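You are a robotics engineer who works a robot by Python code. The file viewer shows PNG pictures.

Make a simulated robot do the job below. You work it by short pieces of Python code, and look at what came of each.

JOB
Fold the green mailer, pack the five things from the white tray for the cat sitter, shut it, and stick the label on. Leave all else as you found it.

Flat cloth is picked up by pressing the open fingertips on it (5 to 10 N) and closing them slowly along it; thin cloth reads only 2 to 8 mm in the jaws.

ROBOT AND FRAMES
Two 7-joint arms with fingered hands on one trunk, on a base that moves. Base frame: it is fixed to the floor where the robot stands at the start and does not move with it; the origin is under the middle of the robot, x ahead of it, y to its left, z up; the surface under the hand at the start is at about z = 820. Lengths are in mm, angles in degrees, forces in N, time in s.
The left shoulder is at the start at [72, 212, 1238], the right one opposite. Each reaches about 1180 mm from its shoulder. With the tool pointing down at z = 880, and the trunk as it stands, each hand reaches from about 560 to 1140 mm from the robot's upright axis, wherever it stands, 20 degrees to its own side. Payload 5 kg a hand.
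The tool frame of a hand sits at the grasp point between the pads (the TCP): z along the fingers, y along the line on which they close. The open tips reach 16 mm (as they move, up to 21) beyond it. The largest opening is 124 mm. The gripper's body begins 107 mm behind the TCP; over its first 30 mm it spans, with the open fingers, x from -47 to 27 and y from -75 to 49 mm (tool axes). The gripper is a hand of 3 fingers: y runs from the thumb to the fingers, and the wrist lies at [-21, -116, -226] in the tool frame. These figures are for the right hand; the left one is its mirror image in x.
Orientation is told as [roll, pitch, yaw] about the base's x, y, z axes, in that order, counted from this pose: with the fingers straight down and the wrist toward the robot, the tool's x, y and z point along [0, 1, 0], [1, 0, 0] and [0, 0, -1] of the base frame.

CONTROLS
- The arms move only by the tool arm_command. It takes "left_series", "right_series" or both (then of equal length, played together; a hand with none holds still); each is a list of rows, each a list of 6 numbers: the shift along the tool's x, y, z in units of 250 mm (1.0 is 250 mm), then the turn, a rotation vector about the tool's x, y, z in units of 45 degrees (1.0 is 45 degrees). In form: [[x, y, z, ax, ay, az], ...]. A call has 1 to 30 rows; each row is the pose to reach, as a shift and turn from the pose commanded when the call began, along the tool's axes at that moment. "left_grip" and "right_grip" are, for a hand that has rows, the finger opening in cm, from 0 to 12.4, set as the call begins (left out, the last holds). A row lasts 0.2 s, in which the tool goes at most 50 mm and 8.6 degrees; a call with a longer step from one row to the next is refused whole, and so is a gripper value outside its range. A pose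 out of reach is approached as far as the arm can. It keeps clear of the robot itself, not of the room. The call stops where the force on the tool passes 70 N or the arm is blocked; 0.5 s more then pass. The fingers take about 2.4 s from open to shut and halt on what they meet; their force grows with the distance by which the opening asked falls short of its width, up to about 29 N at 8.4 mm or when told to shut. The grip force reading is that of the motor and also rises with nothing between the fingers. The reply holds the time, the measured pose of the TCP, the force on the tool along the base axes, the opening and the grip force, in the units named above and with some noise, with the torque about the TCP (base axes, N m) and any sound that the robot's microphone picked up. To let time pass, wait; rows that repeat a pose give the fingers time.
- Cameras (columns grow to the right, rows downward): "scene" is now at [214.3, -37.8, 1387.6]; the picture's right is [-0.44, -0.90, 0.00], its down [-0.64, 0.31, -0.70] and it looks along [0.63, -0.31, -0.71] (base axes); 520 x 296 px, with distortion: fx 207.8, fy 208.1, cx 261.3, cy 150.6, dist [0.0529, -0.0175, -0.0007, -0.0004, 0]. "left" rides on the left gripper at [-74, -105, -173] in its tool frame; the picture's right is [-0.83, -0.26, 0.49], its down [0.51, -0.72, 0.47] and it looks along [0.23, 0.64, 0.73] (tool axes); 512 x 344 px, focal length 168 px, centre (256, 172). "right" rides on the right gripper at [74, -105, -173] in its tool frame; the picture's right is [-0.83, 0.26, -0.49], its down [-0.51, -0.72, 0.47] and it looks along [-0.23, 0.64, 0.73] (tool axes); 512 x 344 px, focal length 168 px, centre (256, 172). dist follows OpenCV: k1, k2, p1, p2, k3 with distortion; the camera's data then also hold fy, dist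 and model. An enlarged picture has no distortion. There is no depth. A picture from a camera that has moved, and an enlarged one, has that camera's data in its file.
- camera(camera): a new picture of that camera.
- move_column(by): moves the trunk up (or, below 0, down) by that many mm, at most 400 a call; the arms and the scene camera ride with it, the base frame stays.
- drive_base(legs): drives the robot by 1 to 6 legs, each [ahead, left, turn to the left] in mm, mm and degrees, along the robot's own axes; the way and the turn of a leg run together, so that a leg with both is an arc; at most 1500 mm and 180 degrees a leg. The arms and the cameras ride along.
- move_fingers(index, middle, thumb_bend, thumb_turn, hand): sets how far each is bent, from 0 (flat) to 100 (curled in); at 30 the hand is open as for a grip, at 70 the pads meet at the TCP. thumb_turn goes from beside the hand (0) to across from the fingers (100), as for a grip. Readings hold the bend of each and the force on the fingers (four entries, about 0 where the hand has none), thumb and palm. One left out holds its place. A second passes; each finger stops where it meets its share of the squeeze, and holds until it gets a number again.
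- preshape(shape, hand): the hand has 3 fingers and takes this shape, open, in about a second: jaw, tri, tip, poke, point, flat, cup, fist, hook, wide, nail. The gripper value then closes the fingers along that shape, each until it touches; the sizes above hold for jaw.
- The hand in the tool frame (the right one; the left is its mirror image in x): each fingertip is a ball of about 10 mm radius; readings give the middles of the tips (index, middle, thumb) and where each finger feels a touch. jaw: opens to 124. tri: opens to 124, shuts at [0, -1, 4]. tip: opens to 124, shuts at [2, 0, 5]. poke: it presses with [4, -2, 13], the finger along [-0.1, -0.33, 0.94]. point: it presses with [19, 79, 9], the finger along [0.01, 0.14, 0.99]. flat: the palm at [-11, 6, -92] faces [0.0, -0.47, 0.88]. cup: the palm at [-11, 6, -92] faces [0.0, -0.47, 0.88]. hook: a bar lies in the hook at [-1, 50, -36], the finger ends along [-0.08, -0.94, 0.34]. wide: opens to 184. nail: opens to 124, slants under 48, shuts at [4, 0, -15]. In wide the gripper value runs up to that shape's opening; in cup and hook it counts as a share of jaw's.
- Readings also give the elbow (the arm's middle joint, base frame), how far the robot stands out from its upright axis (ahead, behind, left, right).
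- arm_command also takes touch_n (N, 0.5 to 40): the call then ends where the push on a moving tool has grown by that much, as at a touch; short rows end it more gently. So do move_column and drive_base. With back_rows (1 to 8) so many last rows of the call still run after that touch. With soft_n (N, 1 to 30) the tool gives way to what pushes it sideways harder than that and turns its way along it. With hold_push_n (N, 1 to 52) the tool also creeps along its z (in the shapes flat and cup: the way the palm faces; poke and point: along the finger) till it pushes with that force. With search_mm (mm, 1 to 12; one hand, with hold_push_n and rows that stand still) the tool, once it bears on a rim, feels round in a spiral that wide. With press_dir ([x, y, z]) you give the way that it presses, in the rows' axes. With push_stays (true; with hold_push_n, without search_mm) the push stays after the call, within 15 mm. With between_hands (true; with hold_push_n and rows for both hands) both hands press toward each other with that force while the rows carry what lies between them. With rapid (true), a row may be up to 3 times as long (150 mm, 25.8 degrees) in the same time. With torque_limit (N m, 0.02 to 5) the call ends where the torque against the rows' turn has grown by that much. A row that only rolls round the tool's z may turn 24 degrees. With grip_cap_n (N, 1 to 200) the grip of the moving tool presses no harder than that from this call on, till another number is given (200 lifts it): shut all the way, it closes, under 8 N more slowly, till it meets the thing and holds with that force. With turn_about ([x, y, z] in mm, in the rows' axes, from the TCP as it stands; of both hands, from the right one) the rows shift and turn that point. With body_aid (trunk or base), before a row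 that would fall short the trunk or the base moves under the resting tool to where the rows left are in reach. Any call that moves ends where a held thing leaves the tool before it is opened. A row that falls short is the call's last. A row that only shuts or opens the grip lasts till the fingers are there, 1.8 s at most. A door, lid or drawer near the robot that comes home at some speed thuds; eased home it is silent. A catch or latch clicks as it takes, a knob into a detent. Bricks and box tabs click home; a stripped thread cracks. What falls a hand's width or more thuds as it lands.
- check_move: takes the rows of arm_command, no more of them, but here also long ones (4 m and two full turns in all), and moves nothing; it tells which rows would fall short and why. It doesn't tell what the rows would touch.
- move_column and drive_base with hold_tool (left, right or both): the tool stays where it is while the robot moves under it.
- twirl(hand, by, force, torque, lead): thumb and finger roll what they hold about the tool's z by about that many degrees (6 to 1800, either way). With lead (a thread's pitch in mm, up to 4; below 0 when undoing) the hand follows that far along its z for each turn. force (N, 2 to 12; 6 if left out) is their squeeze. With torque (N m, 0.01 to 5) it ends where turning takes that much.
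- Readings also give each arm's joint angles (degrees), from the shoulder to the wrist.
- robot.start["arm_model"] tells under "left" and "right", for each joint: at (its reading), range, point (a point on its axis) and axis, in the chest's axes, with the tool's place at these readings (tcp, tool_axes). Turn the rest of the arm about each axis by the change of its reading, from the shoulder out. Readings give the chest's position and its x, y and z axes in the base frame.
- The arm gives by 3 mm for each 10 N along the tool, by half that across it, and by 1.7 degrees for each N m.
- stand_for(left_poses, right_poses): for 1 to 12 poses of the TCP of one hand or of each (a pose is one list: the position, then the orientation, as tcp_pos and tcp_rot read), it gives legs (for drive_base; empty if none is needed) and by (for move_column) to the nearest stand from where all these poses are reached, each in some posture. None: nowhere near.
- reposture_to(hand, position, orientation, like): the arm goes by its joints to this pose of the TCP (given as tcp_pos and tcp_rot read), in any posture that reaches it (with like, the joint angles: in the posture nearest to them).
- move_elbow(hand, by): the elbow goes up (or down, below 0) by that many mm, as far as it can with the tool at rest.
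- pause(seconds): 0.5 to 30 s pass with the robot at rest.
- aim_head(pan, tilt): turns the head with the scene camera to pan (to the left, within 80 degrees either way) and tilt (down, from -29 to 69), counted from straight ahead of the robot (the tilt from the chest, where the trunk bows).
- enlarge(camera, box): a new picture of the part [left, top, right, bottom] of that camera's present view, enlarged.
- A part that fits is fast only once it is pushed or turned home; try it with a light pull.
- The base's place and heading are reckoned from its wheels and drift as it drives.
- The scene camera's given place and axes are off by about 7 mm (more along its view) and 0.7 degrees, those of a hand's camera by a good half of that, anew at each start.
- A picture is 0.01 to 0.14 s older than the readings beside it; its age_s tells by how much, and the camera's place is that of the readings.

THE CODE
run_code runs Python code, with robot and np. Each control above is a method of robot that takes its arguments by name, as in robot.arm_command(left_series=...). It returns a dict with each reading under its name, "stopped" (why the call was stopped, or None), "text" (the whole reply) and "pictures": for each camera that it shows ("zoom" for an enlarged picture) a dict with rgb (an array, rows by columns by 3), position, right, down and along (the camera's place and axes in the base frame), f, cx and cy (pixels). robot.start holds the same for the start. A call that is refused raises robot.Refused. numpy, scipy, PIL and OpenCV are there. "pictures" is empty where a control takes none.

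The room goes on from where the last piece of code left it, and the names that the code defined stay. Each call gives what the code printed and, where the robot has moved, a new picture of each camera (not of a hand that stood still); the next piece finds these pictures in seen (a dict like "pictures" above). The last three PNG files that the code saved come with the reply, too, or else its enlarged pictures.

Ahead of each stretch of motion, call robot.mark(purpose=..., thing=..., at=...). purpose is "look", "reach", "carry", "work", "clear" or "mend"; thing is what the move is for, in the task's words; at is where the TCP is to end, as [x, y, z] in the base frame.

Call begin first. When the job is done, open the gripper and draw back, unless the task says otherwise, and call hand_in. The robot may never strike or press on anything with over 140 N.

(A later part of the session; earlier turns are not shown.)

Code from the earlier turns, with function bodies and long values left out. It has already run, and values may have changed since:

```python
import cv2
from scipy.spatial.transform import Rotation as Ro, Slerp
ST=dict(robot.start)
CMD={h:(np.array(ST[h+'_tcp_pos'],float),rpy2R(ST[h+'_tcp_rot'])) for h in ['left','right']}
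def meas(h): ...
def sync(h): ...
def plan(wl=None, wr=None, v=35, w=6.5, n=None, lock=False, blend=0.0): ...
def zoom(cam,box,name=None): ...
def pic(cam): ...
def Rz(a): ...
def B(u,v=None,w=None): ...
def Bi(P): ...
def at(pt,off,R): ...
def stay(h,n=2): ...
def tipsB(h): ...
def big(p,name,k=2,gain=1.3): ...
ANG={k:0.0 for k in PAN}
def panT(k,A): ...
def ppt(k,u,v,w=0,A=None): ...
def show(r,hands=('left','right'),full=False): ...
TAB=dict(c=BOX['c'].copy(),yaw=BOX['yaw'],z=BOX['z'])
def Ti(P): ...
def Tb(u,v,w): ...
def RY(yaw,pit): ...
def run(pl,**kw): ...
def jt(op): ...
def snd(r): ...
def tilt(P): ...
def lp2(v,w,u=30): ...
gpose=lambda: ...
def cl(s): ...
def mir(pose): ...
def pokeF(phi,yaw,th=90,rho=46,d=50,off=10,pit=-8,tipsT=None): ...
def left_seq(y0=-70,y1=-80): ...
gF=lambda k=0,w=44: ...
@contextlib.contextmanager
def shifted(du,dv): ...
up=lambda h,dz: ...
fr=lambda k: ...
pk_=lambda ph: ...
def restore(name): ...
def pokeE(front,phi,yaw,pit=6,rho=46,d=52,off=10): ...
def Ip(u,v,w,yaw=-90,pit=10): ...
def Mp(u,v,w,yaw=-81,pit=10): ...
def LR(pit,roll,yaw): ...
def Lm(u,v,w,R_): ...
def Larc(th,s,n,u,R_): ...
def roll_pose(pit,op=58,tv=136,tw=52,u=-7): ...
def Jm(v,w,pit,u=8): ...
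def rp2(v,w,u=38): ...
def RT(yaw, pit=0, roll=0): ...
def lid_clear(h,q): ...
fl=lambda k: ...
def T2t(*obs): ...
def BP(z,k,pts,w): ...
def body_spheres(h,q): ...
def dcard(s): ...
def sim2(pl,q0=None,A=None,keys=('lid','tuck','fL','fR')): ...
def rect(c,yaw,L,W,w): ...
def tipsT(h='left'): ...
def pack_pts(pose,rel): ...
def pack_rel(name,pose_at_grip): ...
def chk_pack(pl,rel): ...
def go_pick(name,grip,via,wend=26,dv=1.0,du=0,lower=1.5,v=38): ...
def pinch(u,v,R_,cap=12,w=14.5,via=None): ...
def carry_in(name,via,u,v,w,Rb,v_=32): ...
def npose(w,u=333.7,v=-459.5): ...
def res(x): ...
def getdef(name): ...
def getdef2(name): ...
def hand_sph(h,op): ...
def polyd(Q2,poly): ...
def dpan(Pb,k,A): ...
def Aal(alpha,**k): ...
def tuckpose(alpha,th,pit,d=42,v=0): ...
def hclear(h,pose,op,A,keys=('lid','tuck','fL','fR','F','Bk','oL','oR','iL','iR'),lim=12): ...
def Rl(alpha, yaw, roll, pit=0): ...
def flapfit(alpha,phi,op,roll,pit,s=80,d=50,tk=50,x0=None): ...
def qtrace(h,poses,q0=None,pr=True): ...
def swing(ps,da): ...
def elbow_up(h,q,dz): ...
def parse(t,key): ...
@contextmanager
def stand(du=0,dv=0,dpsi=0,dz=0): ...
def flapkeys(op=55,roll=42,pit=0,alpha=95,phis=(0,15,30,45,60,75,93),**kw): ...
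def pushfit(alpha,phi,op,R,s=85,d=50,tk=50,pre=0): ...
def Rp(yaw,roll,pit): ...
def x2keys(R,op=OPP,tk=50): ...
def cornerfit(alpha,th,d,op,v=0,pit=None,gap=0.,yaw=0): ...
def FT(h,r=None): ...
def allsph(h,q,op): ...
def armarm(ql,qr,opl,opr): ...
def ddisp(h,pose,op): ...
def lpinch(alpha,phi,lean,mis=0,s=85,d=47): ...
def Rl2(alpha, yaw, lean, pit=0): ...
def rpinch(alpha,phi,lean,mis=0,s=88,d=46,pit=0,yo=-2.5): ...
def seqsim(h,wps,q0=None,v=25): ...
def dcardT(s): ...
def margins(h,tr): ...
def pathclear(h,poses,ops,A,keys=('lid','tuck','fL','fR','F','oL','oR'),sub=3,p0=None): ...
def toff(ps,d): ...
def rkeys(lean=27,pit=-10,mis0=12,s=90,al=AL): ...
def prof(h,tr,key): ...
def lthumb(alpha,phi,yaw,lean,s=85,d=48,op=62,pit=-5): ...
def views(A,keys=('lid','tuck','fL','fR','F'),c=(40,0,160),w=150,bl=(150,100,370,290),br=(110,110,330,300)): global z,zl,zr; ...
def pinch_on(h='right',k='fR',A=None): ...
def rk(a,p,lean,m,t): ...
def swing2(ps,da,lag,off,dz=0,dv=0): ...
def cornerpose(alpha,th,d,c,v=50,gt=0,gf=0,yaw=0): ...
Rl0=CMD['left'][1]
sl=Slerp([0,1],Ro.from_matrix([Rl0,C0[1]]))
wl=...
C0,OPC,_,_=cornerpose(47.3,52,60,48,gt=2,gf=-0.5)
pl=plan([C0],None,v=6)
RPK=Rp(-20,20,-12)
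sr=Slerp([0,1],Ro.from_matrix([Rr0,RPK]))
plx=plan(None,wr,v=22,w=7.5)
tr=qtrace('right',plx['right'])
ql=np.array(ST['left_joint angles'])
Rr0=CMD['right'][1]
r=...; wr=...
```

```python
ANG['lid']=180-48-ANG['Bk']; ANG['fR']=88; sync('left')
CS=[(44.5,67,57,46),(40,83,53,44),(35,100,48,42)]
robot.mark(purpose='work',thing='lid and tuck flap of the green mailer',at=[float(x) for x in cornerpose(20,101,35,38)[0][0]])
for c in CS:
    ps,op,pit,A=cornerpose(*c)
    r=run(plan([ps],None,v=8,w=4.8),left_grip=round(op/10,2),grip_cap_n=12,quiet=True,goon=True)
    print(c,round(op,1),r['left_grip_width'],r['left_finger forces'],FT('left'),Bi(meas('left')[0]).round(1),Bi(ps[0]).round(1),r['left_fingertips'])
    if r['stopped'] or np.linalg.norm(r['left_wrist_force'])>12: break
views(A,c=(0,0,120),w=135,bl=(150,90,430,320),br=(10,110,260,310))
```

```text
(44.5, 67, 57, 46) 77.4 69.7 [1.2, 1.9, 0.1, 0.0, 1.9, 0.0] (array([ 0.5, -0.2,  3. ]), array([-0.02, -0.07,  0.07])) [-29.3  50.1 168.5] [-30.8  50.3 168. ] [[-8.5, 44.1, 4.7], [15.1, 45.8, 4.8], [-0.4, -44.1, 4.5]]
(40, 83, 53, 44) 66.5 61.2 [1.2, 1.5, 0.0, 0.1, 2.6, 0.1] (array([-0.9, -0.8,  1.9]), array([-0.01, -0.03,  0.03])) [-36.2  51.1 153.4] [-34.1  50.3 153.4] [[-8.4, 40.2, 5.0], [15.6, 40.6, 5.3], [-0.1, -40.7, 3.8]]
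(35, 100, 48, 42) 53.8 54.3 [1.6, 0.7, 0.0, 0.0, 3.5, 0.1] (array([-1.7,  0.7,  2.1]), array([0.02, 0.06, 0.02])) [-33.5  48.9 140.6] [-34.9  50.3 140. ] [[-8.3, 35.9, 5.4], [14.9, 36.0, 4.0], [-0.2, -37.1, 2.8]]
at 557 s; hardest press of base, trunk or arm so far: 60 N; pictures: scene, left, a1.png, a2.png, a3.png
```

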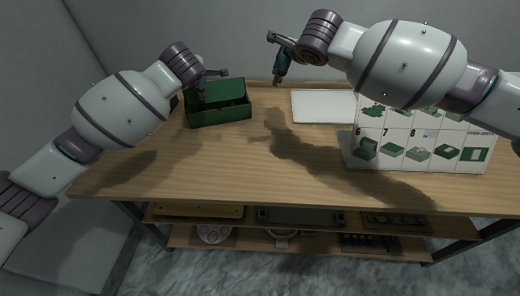

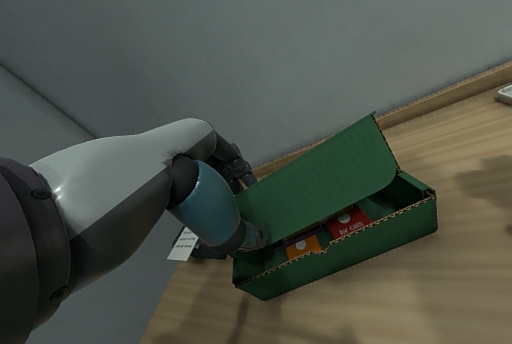

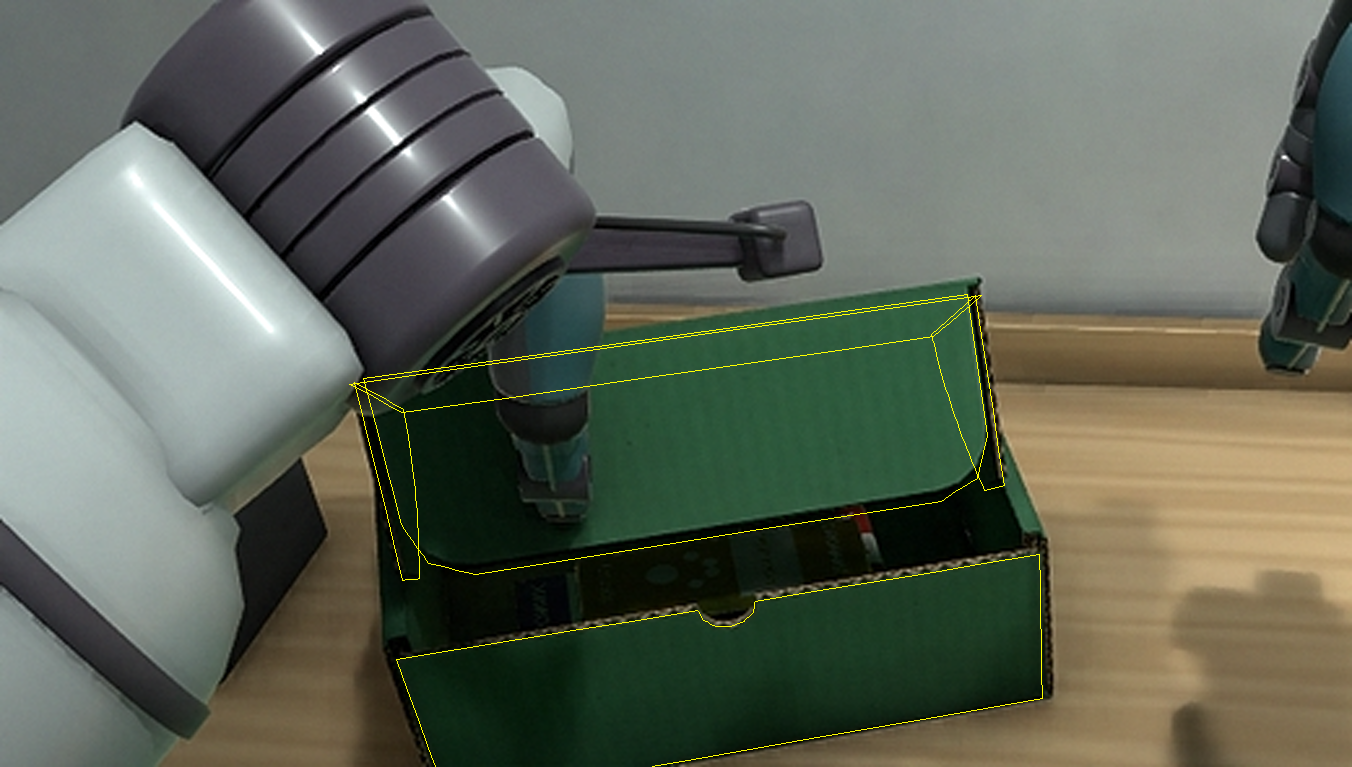

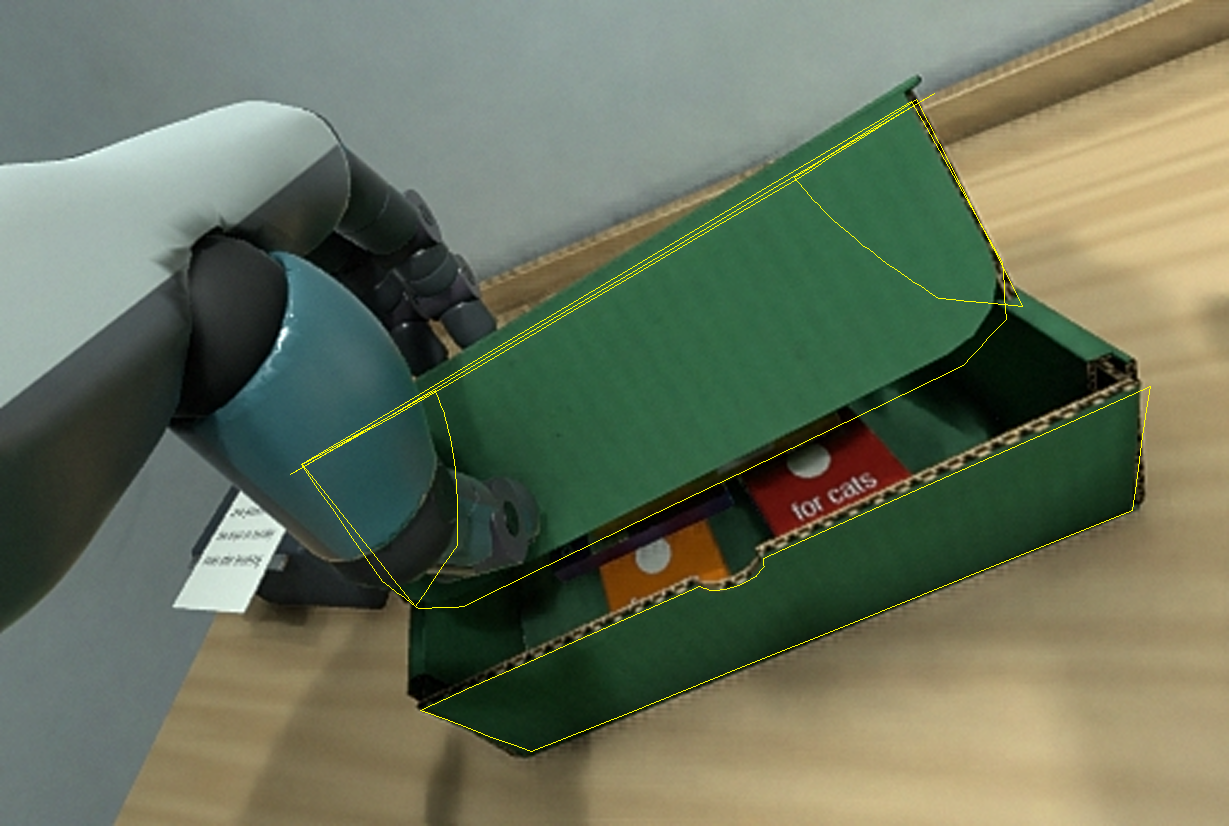

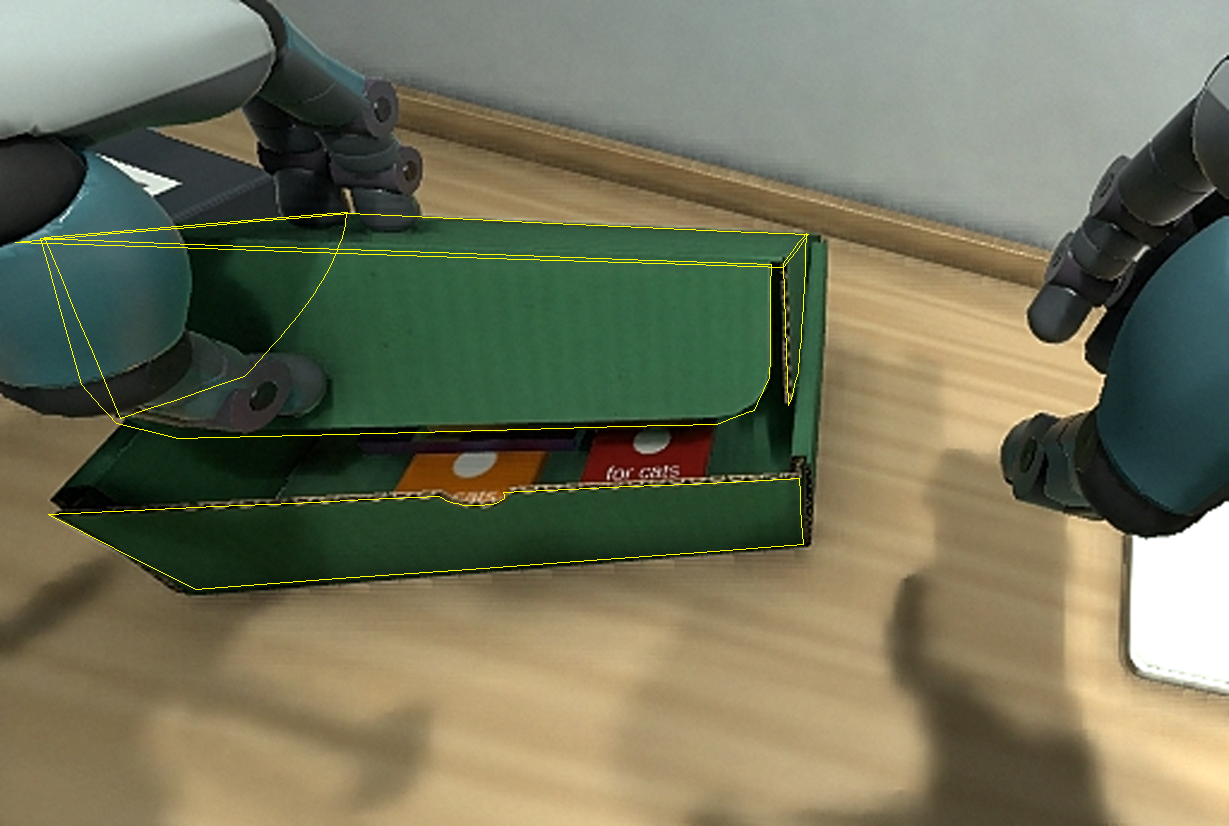

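```python
CS=[(27,100,42,40),(18,99,33,38)]
for c in CS:
    ps,op,pit,A=cornerpose(*c)
    r=run(plan([ps],None,v=6,w=4.8),left_grip=round(op/10,2),grip_cap_n=12,quiet=True,goon=True)
    print(c,round(op,1),r['left_grip_width'],r['left_finger forces'],FT('left'),Bi(meas('left')[0]).round(1),Bi(ps[0]).round(1),r['left_fingertips'],snd(r))
    if r['stopped'] or np.linalg.norm(r['left_wrist_force'])>9: break
views(A,c=(0,0,100),w=135,bl=(150,90,430,320),br=(10,110,260,310))
```

```text
(27, 100, 42, 40) 48.5 52.9 [2.8, 1.1, 0.0, 0.0, 3.9, 0.0] (array([-1.9,  0. ,  3.2]), array([ 0.02, -0.03,  0.  ])) [-41.7  48.4 126.5] [-42.4  50.3 126.2] [[-8.3, 35.9, 5.4], [14.7, 36.5, 4.0], [-0.2, -37.1, 2.8]] []
(18, 99, 33, 38) 41.9 53.2 [3.0, 2.3, 0.0, 0.0, 3.0, 0.1] (array([-0.8,  1.2,  3.4]), array([-0.01, -0.09,  0.  ])) [-47.3  50.8 111. ] [-48.8  50.3 110.9] [[-8.3, 35.9, 5.4], [15.4, 37.0, 3.9], [-0.2, -37.1, 2.8]] []
at 559 s; hardest press of base, trunk or arm so far: 60 N; pictures: scene, left, a1.png, a2.png, a3.png
```

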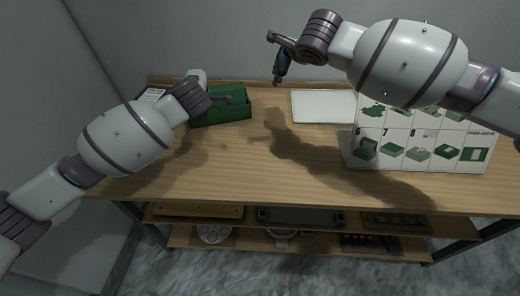

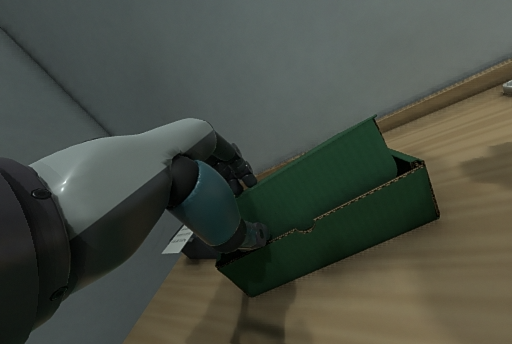

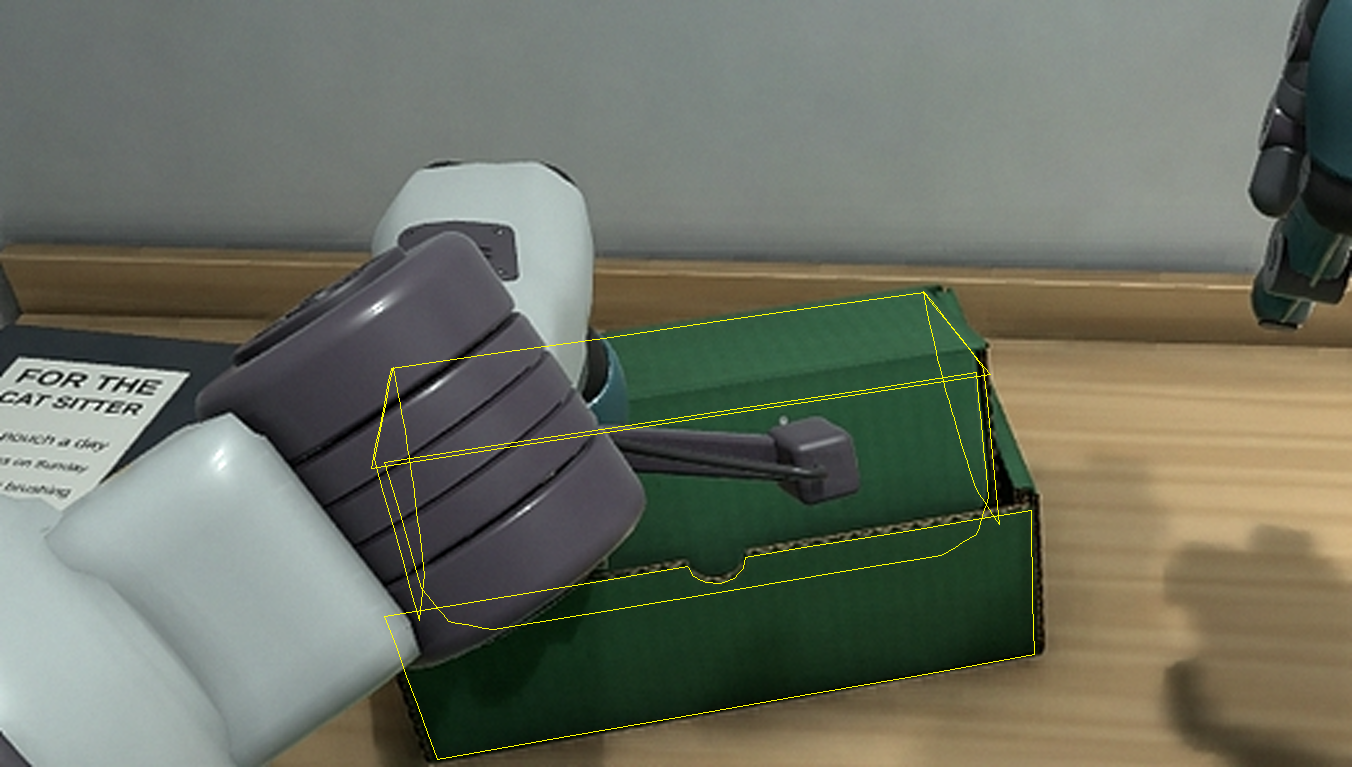

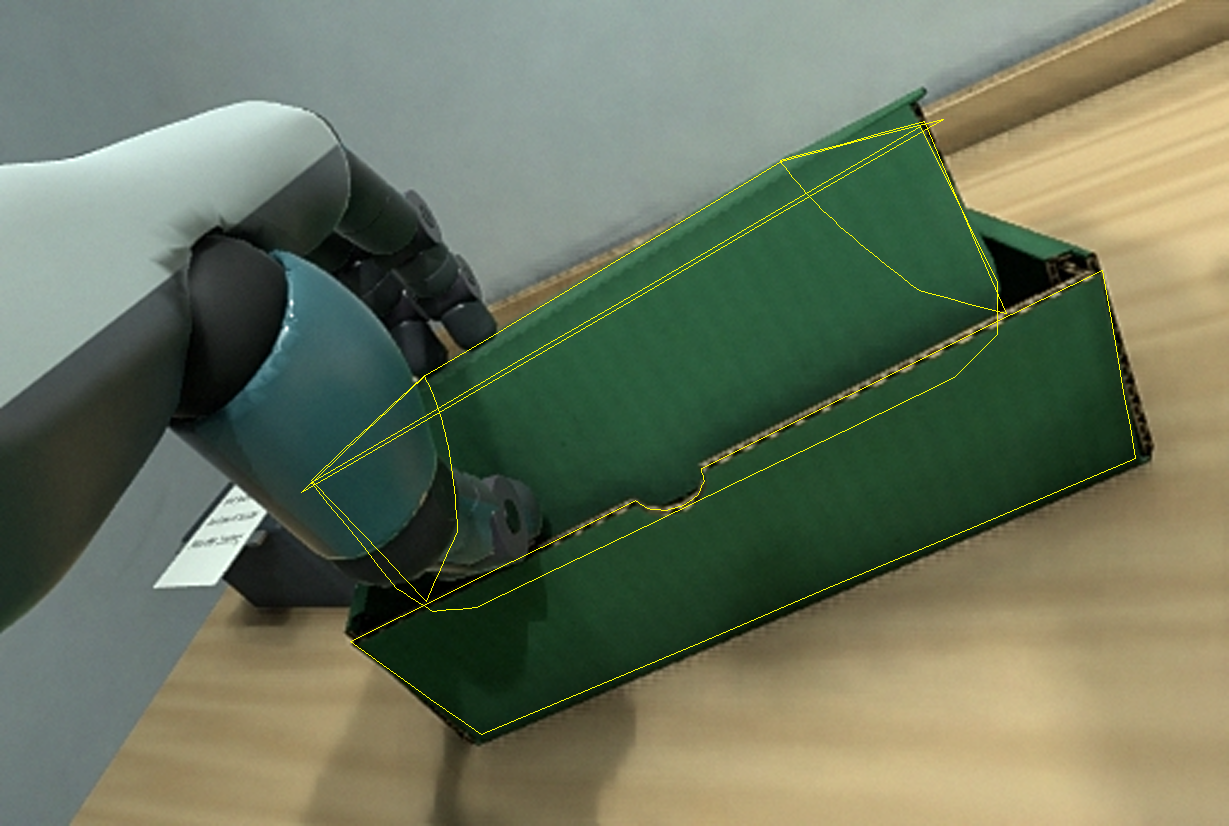

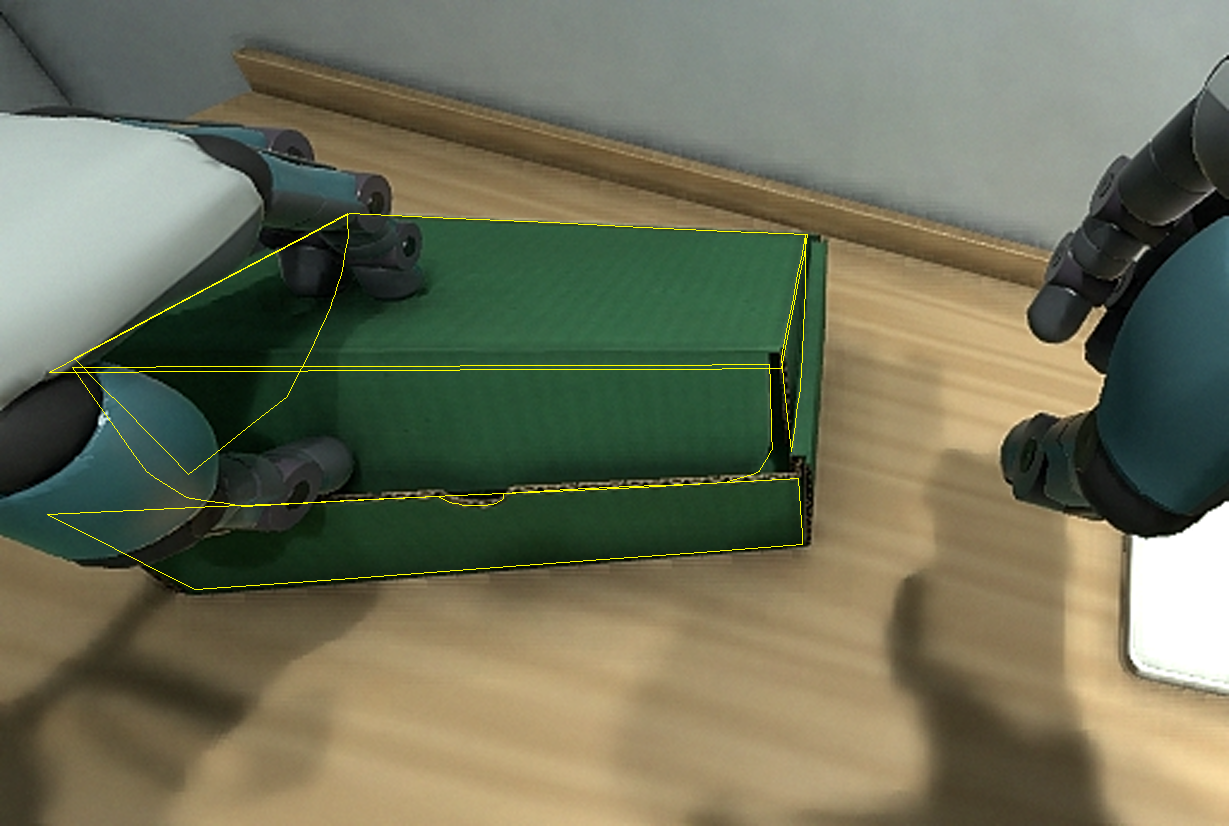

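```python
sync('left'); tb=tipsB('left'); print(tb)
def fpose(alpha,c,pit,op,v=50,gf=0):
    R=RY(0,pit); return (at(B(ppt('lid',306-c,v,-2.5-8.8-gf,Aal(alpha))),(0,op/2+9.5,4.7),R),R)
T_=np.linalg.inv(panT('lid',Aal(20.5))); print([(T_@np.r_[p,1])[:3].round(1) for p in tb[:2]])
ps=[fpose(20,39,-27,60),fpose(19.5,39,-23,70),fpose(18.5,39,-19,80),fpose(17,39,-16,90),fpose(14,39,-14,90),fpose(10,39,-12,90),fpose(6,39,-12,90)]
print([Bi(p[0]+p[1]@jt(o)).round(0).tolist() for p,o in zip(ps,(60,70,80,90,90,90,90))])
robot.mark(purpose='work',thing='lid of the green mailer',at=[float(x) for x in fpose(0,39,-12,90)[0]])
r=run({'left':ps},left_grip=9.0,goon=True); print(tipsB('left'),FT('left'))
if np.linalg.norm(r['left_wrist_force'])<9:
    r=run(plan([fpose(-5,39,-12,90)],None,v=3),touch_n=9); print(tipsB('left'),FT('left'),snd(r))
views(Aal(0,tuck=84),c=(0,0,80),w=135,bl=(150,90,430,320),br=(10,110,260,310))
```

```text
[[-13.4  42.3 123.9]
 [-13.1  66.  125.9]
 [-78.2  50.9  90.3]]
[array([262.9,  42.3, -10.7]), array([263.4,  66. , -12.7])]
[[-89.0, 50.0, 90.0], [-101.0, 50.0, 90.0], [-114.0, 50.0, 91.0], [-126.0, 50.0, 91.0], [-129.0, 50.0, 89.0], [-132.0, 50.0, 85.0], [-134.0, 50.0, 78.0]]
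L B [-78.7, 49.8, 92.3] r [0.2, -12.1, -0.1] F [1.4, 0.8, 4.0] w 94.8 gf 0.0 ff [1.2, 2.9, 0.0, 0.0, 0.0, 0.0]
  > left_touch: [[-9.6, 56.6, 11.9], [10.6, 64.5, 14.2], -]
[[ -19.    40.3  101.1]
 [ -16.8   64.2  101.1]
 [-132.2   49.8   76.2]] (array([1.6, 0.2, 4. ]), array([ 0.03, -0.28,  0.02]))
STOPPED: stopped in row 8 (left hand): the force on the tool changed by as much as was asked; the commanded pose now lies on the row's line, as far along as the tool got
L B [-82.5, 48.7, 79.2] r [0.4, -12.7, -0.2] F [-1.0, -0.1, 5.3] w 89.4 gf 0.1 ff [0.0, 4.9, 0.0, 0.0, 0.0, 0.0]
  > left_touch: [-, [11.8, 55.7, 15.7], -]
[[ -29.1   38.9   86. ]
 [ -27.2   63.    86.2]
 [-135.9   48.9   62.6]] (array([-1. ,  0.3,  5.3]), array([ 0.07, -0.27,  0.07])) []
at 564 s; hardest press of base, trunk or arm so far: 60 N; pictures: scene, left, a1.png, a2.png, a3.png
```

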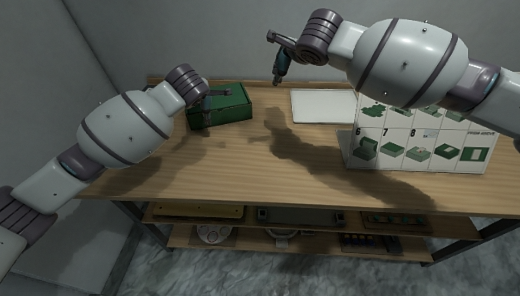

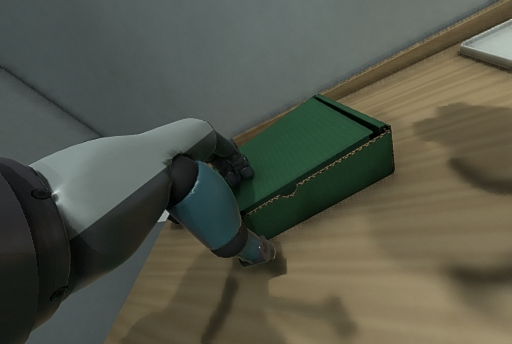

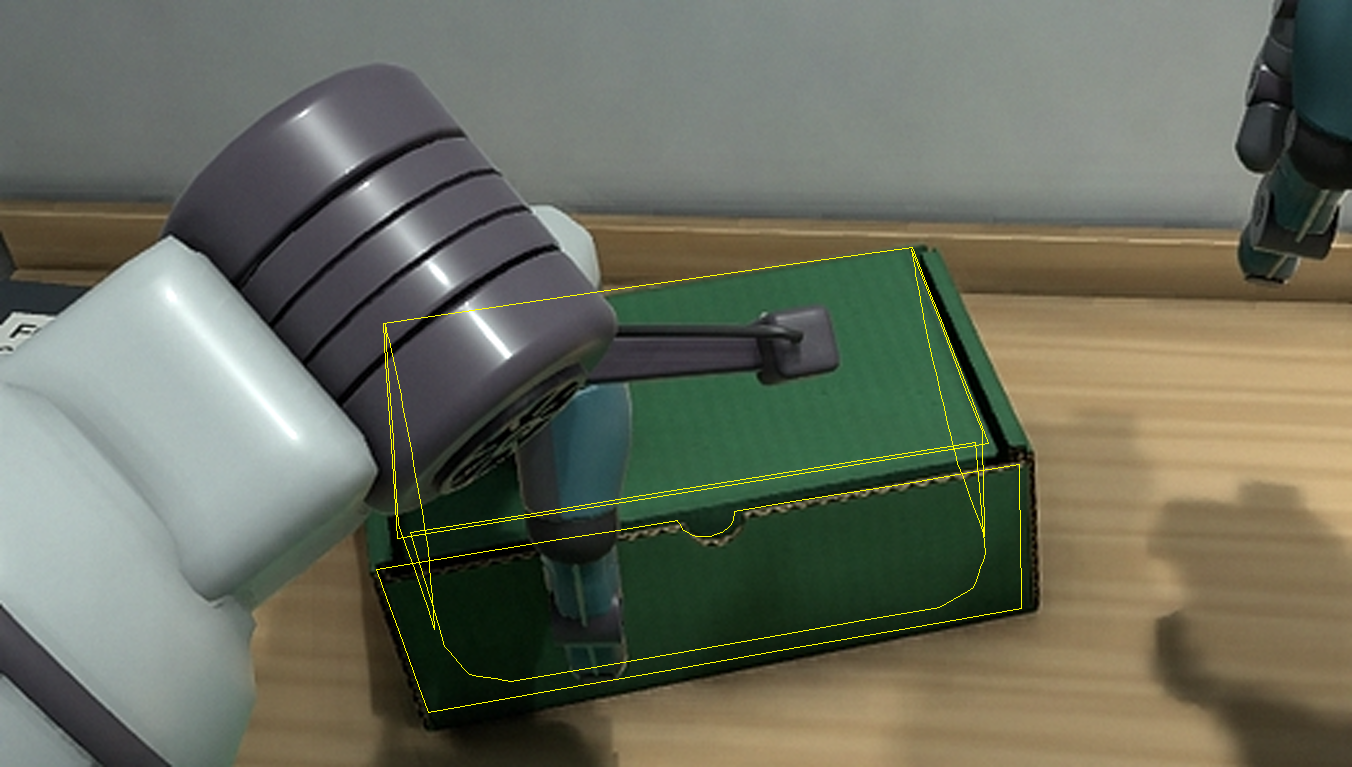

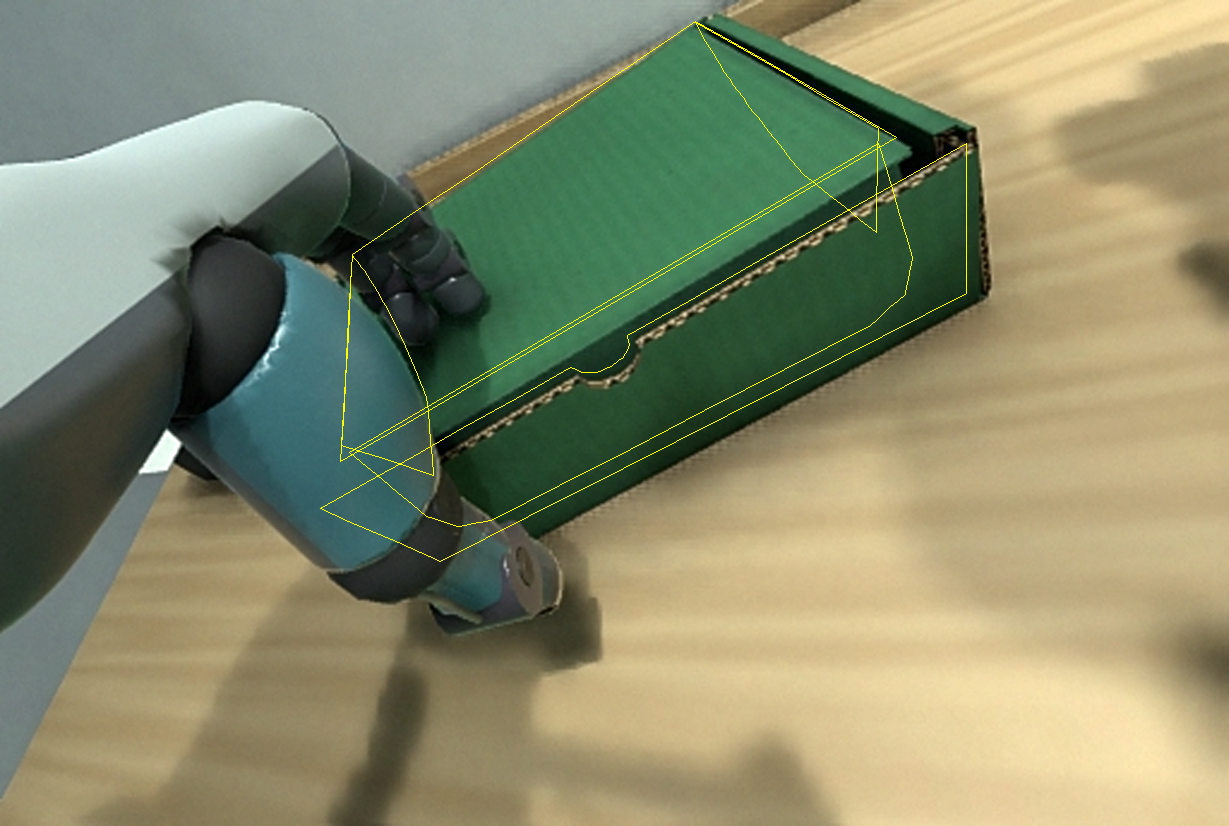

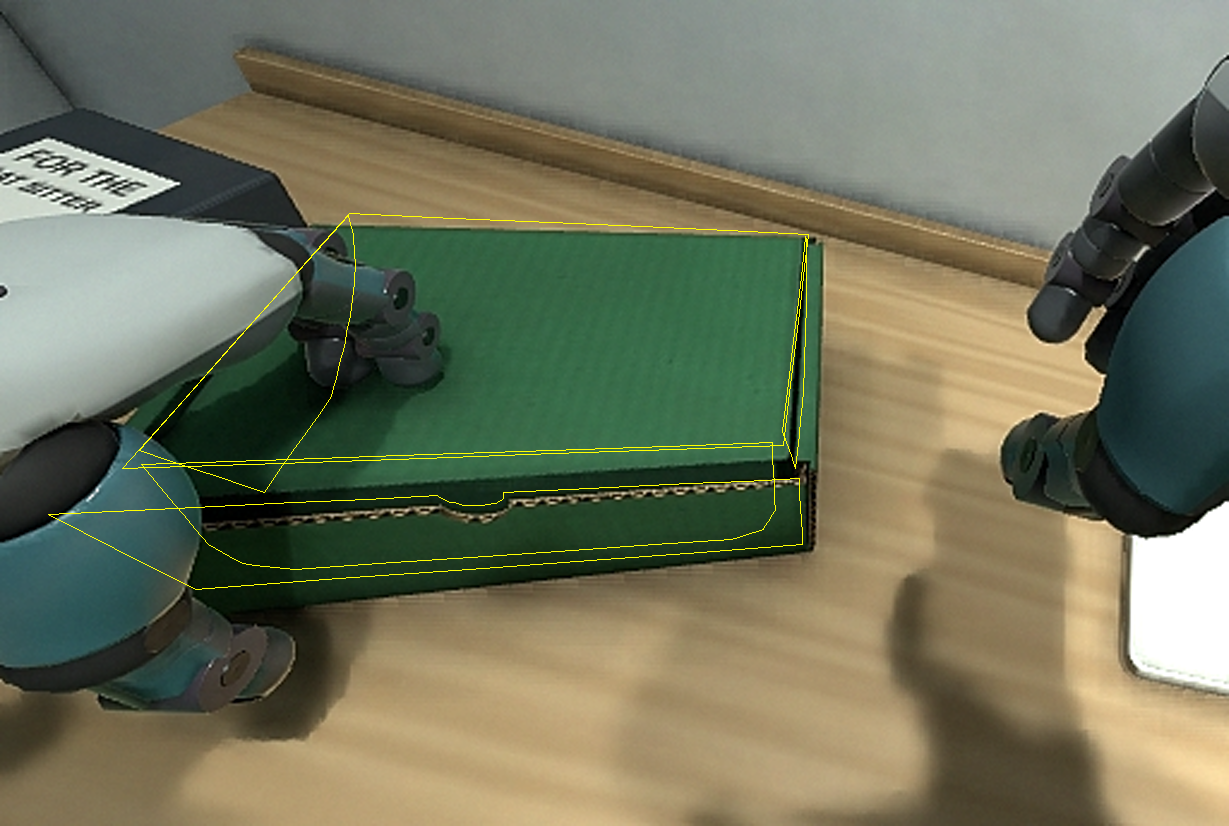

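```python
def homo(src4,pts,W=253.,D=159.):
    H=cv2.getPerspectiveTransform(np.float32(src4),np.float32([[-W/2,D/2],[W/2,D/2],[W/2,-D/2],[-W/2,-D/2]]))
    q=cv2.perspectiveTransform(np.float32([pts]),H)[0]; return q.round(1).tolist(),q.mean(0).round(1)
print(homo([(570,319),(914,334),(847,516),(510,502)],[(708,351),(812,354),(765,489),(662,485)]))
print(homo([(513,258),(793,267),(730,425),(457,416)],[(624,283),(708,286),(665,402),(582,400)]))
print(homo([(298,217),(467,290),(362,344),(193,277)],[(357,256),(409,278),(336,318),(284,297)]))
zc=zoom('scene',[440,138,500,172]); big(zc,'a1',2.4,1.2)
def RTl(yawT,dip):
    # left hand, thumb on top, fingers pointing along yawT (table frame), tips dipped by dip
    Q=Rz(TAB['yaw']+yawT); z_=np.array([np.cos(np.radians(dip)),0,-np.sin(np.radians(dip))]); y_=np.array([-np.sin(np.radians(dip)),0,-np.cos(np.radians(dip))])
    return Q@np.array([np.cross(y_,z_),y_,z_]).T
G=(at(Tb(150,344.5,72.3),(1.8,0,4),RTl(-6.3,8)),RTl(-6.3,8)); preG=toff(G,(0,0,-60))
R_now=CMD['left'][1]
for mid in (mir((B(0,0,0),Rl(90,75,55,0)))[1],):
    wl=[(B(-85,52,140),R_now),(Tb(60,215,190),mid),(Tb(60,335,130),G[1]),preG,G]
    pl=plan(wl,None,v=35,w=8); tl=qtrace('left',pl['left']); print(len(tl),margins('left',tl),prof('left',tl,'wall'))
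    for t in tl[::4]+[tl[-1]]: print(t[0].round(0),t[2].round(0),t[3].round(0))
    CMDs=CMD['left']; CMD['left']=G
    Pl=(at(B(-55,-20,106),(1.8,0,4),RTl(19,15)),RTl(19,15))
    pl=plan([(G[0]+[0,0,60],G[1]),(Pl[0]+[0,0,30],Pl[1]),Pl],None,v=35,w=8); t2=qtrace('left',pl['left'],tl[-1][0]); CMD['left']=CMDs
    print(margins('left',t2),t2[-1])
```

```text
([[-18.700000762939453, 57.599998474121094], [57.599998474121094, 58.900001525878906], [58.5, -58.79999923706055], [-18.600000381469727, -59.099998474121094]], array([19.7, -0.4], dtype=float32))
([[-19.0, 58.599998474121094], [57.29999923706055, 58.400001525878906], [58.900001525878906, -58.29999923706055], [-17.5, -59.099998474121094]], array([19.9, -0.1], dtype=float32))
([[-21.200000762939453, 59.29999923706055], [57.0, 59.599998474121094], [59.29999923706055, -53.0], [-19.5, -52.900001525878906]], array([18.9,  3.2], dtype=float32))
30 {'card': 407, 'wall': 34, 'table': 144, 'err': 0, 'q4': 95, 'q6': 87, 'q7': 143, 'q6min': 34} [211, 205, 189, 172, 156, 140, 125, 111, 97, 85, 73, 63, 56, 53, 51, 48, 46, 44, 43, 41, 40, 38, 37, 36, 35, 34, 36, 41, 50, 63]
[ 74.  40. -44. 106.  17. -86.  59.] [-347.  362.  174.] [-43.  70. 309.]
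[ 77.  49. -49. 112.  20. -78.  40.] [-372.  417.  220.] [-80. 104. 333.]
[ 78.  61. -54. 118.  24. -62.  15.] [-424.  476.  272.] [-120.  159.  332.]
[ 82.  71. -60. 120.  32. -45. -15.] [-479.  517.  327.] [-148.  223.  335.]
[ 87.  75. -68. 118.  41. -40. -52.] [-497.  527.  351.] [-148.  256.  318.]
[ 91.  78. -75. 115.  48. -38. -89.] [-512.  533.  366.] [-148.  290.  301.]
[  93.   80.  -81.  113.   51.  -39. -124.] [-525.  538.  374.] [-148.  323.  283.]
[  92.   74.  -84.  101.   52.  -35. -140.] [-485.  523.  351.] [-96. 352. 224.]
[  93.   70.  -84.   95.   54.  -34. -143.] [-456.  510.  341.] [-62. 348. 219.]
{'card': 290, 'wall': 58, 'table': 179, 'err': 0, 'q4': 97, 'q6': 84, 'q7': 145, 'q6min': 37} (array([ 99.01646125,  36.74688428, -82.20103238,  97.41524013,
        37.62542111, -82.58619427, -97.4090948 ]), np.float64(0.000616642668165623), array([-255.03548749,  327.81270301,  296.49550074]), array([ -8.29581039, -39.6537263 , 277.17919308]))
at 564 s; hardest press of base, trunk or arm so far: 60 N; pictures: a1.png
```

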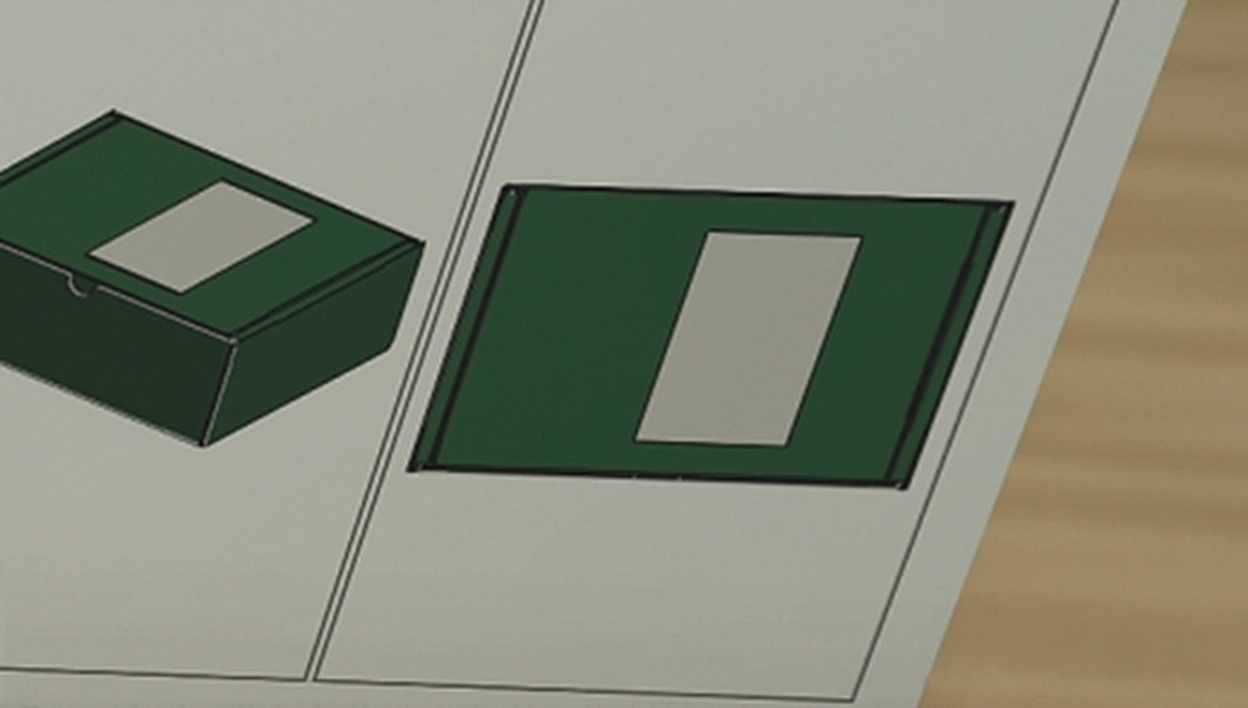

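```python
sync('left'); R_now=CMD['left'][1]
preG=(G[0]+Tb(-52,6,14)-Tb(0,0,0),G[1])
mid=mir((B(0,0,0),Rl(90,75,55,0)))[1]
s1=Slerp([0,1],Ro.from_matrix([R_now,mid]))
wl=[(CMD['left'][0]+[0,0,18],R_now),(B(-84,60,135),s1(0.12).as_matrix()),(Tb(85,215,175),mid),(Tb(88,325,125),G[1]),preG]
pl=plan(wl,None,v=30,w=8.2,blend=0); tl=qtrace('left',pl['left']); n=len(tl); ops=np.maximum(90-10*np.arange(1,n+1),34)
print(n,margins('left',tl),pathclear('left',pl['left'],ops,Aal(-1,tuck=84),keys=('lid','F','oL')),min(ddisp('left',p,34) for p in pl['left']),ST['stands out'])
robot.mark(purpose='reach',thing='label on the dispenser',at=[float(x) for x in G[0]])
r=run(pl,left_grip=3.4,goon=True); print(r['left_joint angles'],Ti(r['left_elbow']).round(0),r['stands out'])
z=zoom('scene',[125,70,265,150]); big(z,'a1',2.6,1.6)
zl=pic('left'); big(zl,'a2',2.4,1.5)
zr=zoom('right',[0,120,240,300]); big(zr,'a3',2.4,1.6)
```

```text
27 {'card': 408, 'wall': 43, 'table': 144, 'err': 0, 'q4': 103, 'q6': 84, 'q7': 138, 'q6min': 34} {'lid': (9.7, 'i0', 0)} 38.0 [935.0, 260.0, 596.0, 553.0]
L B [-29.2, 298.2, 81.7] r [5.2, 81.2, 160.9] F [0.0, -0.2, 0.4] w 33.1 gf 0.0 ff [0.0, 0.1, 0.0, 0.0, 0.1, 0.0]
[95.1, 76.0, -86.8, 103.2, 52.7, -34.5, -139.3] [-495.  532.  362.] [935.0, 260.0, 745.0, 552.0]
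at 570 s; hardest press of base, trunk or arm so far: 60 N; pictures: scene, left, a1.png, a2.png, a3.png
```

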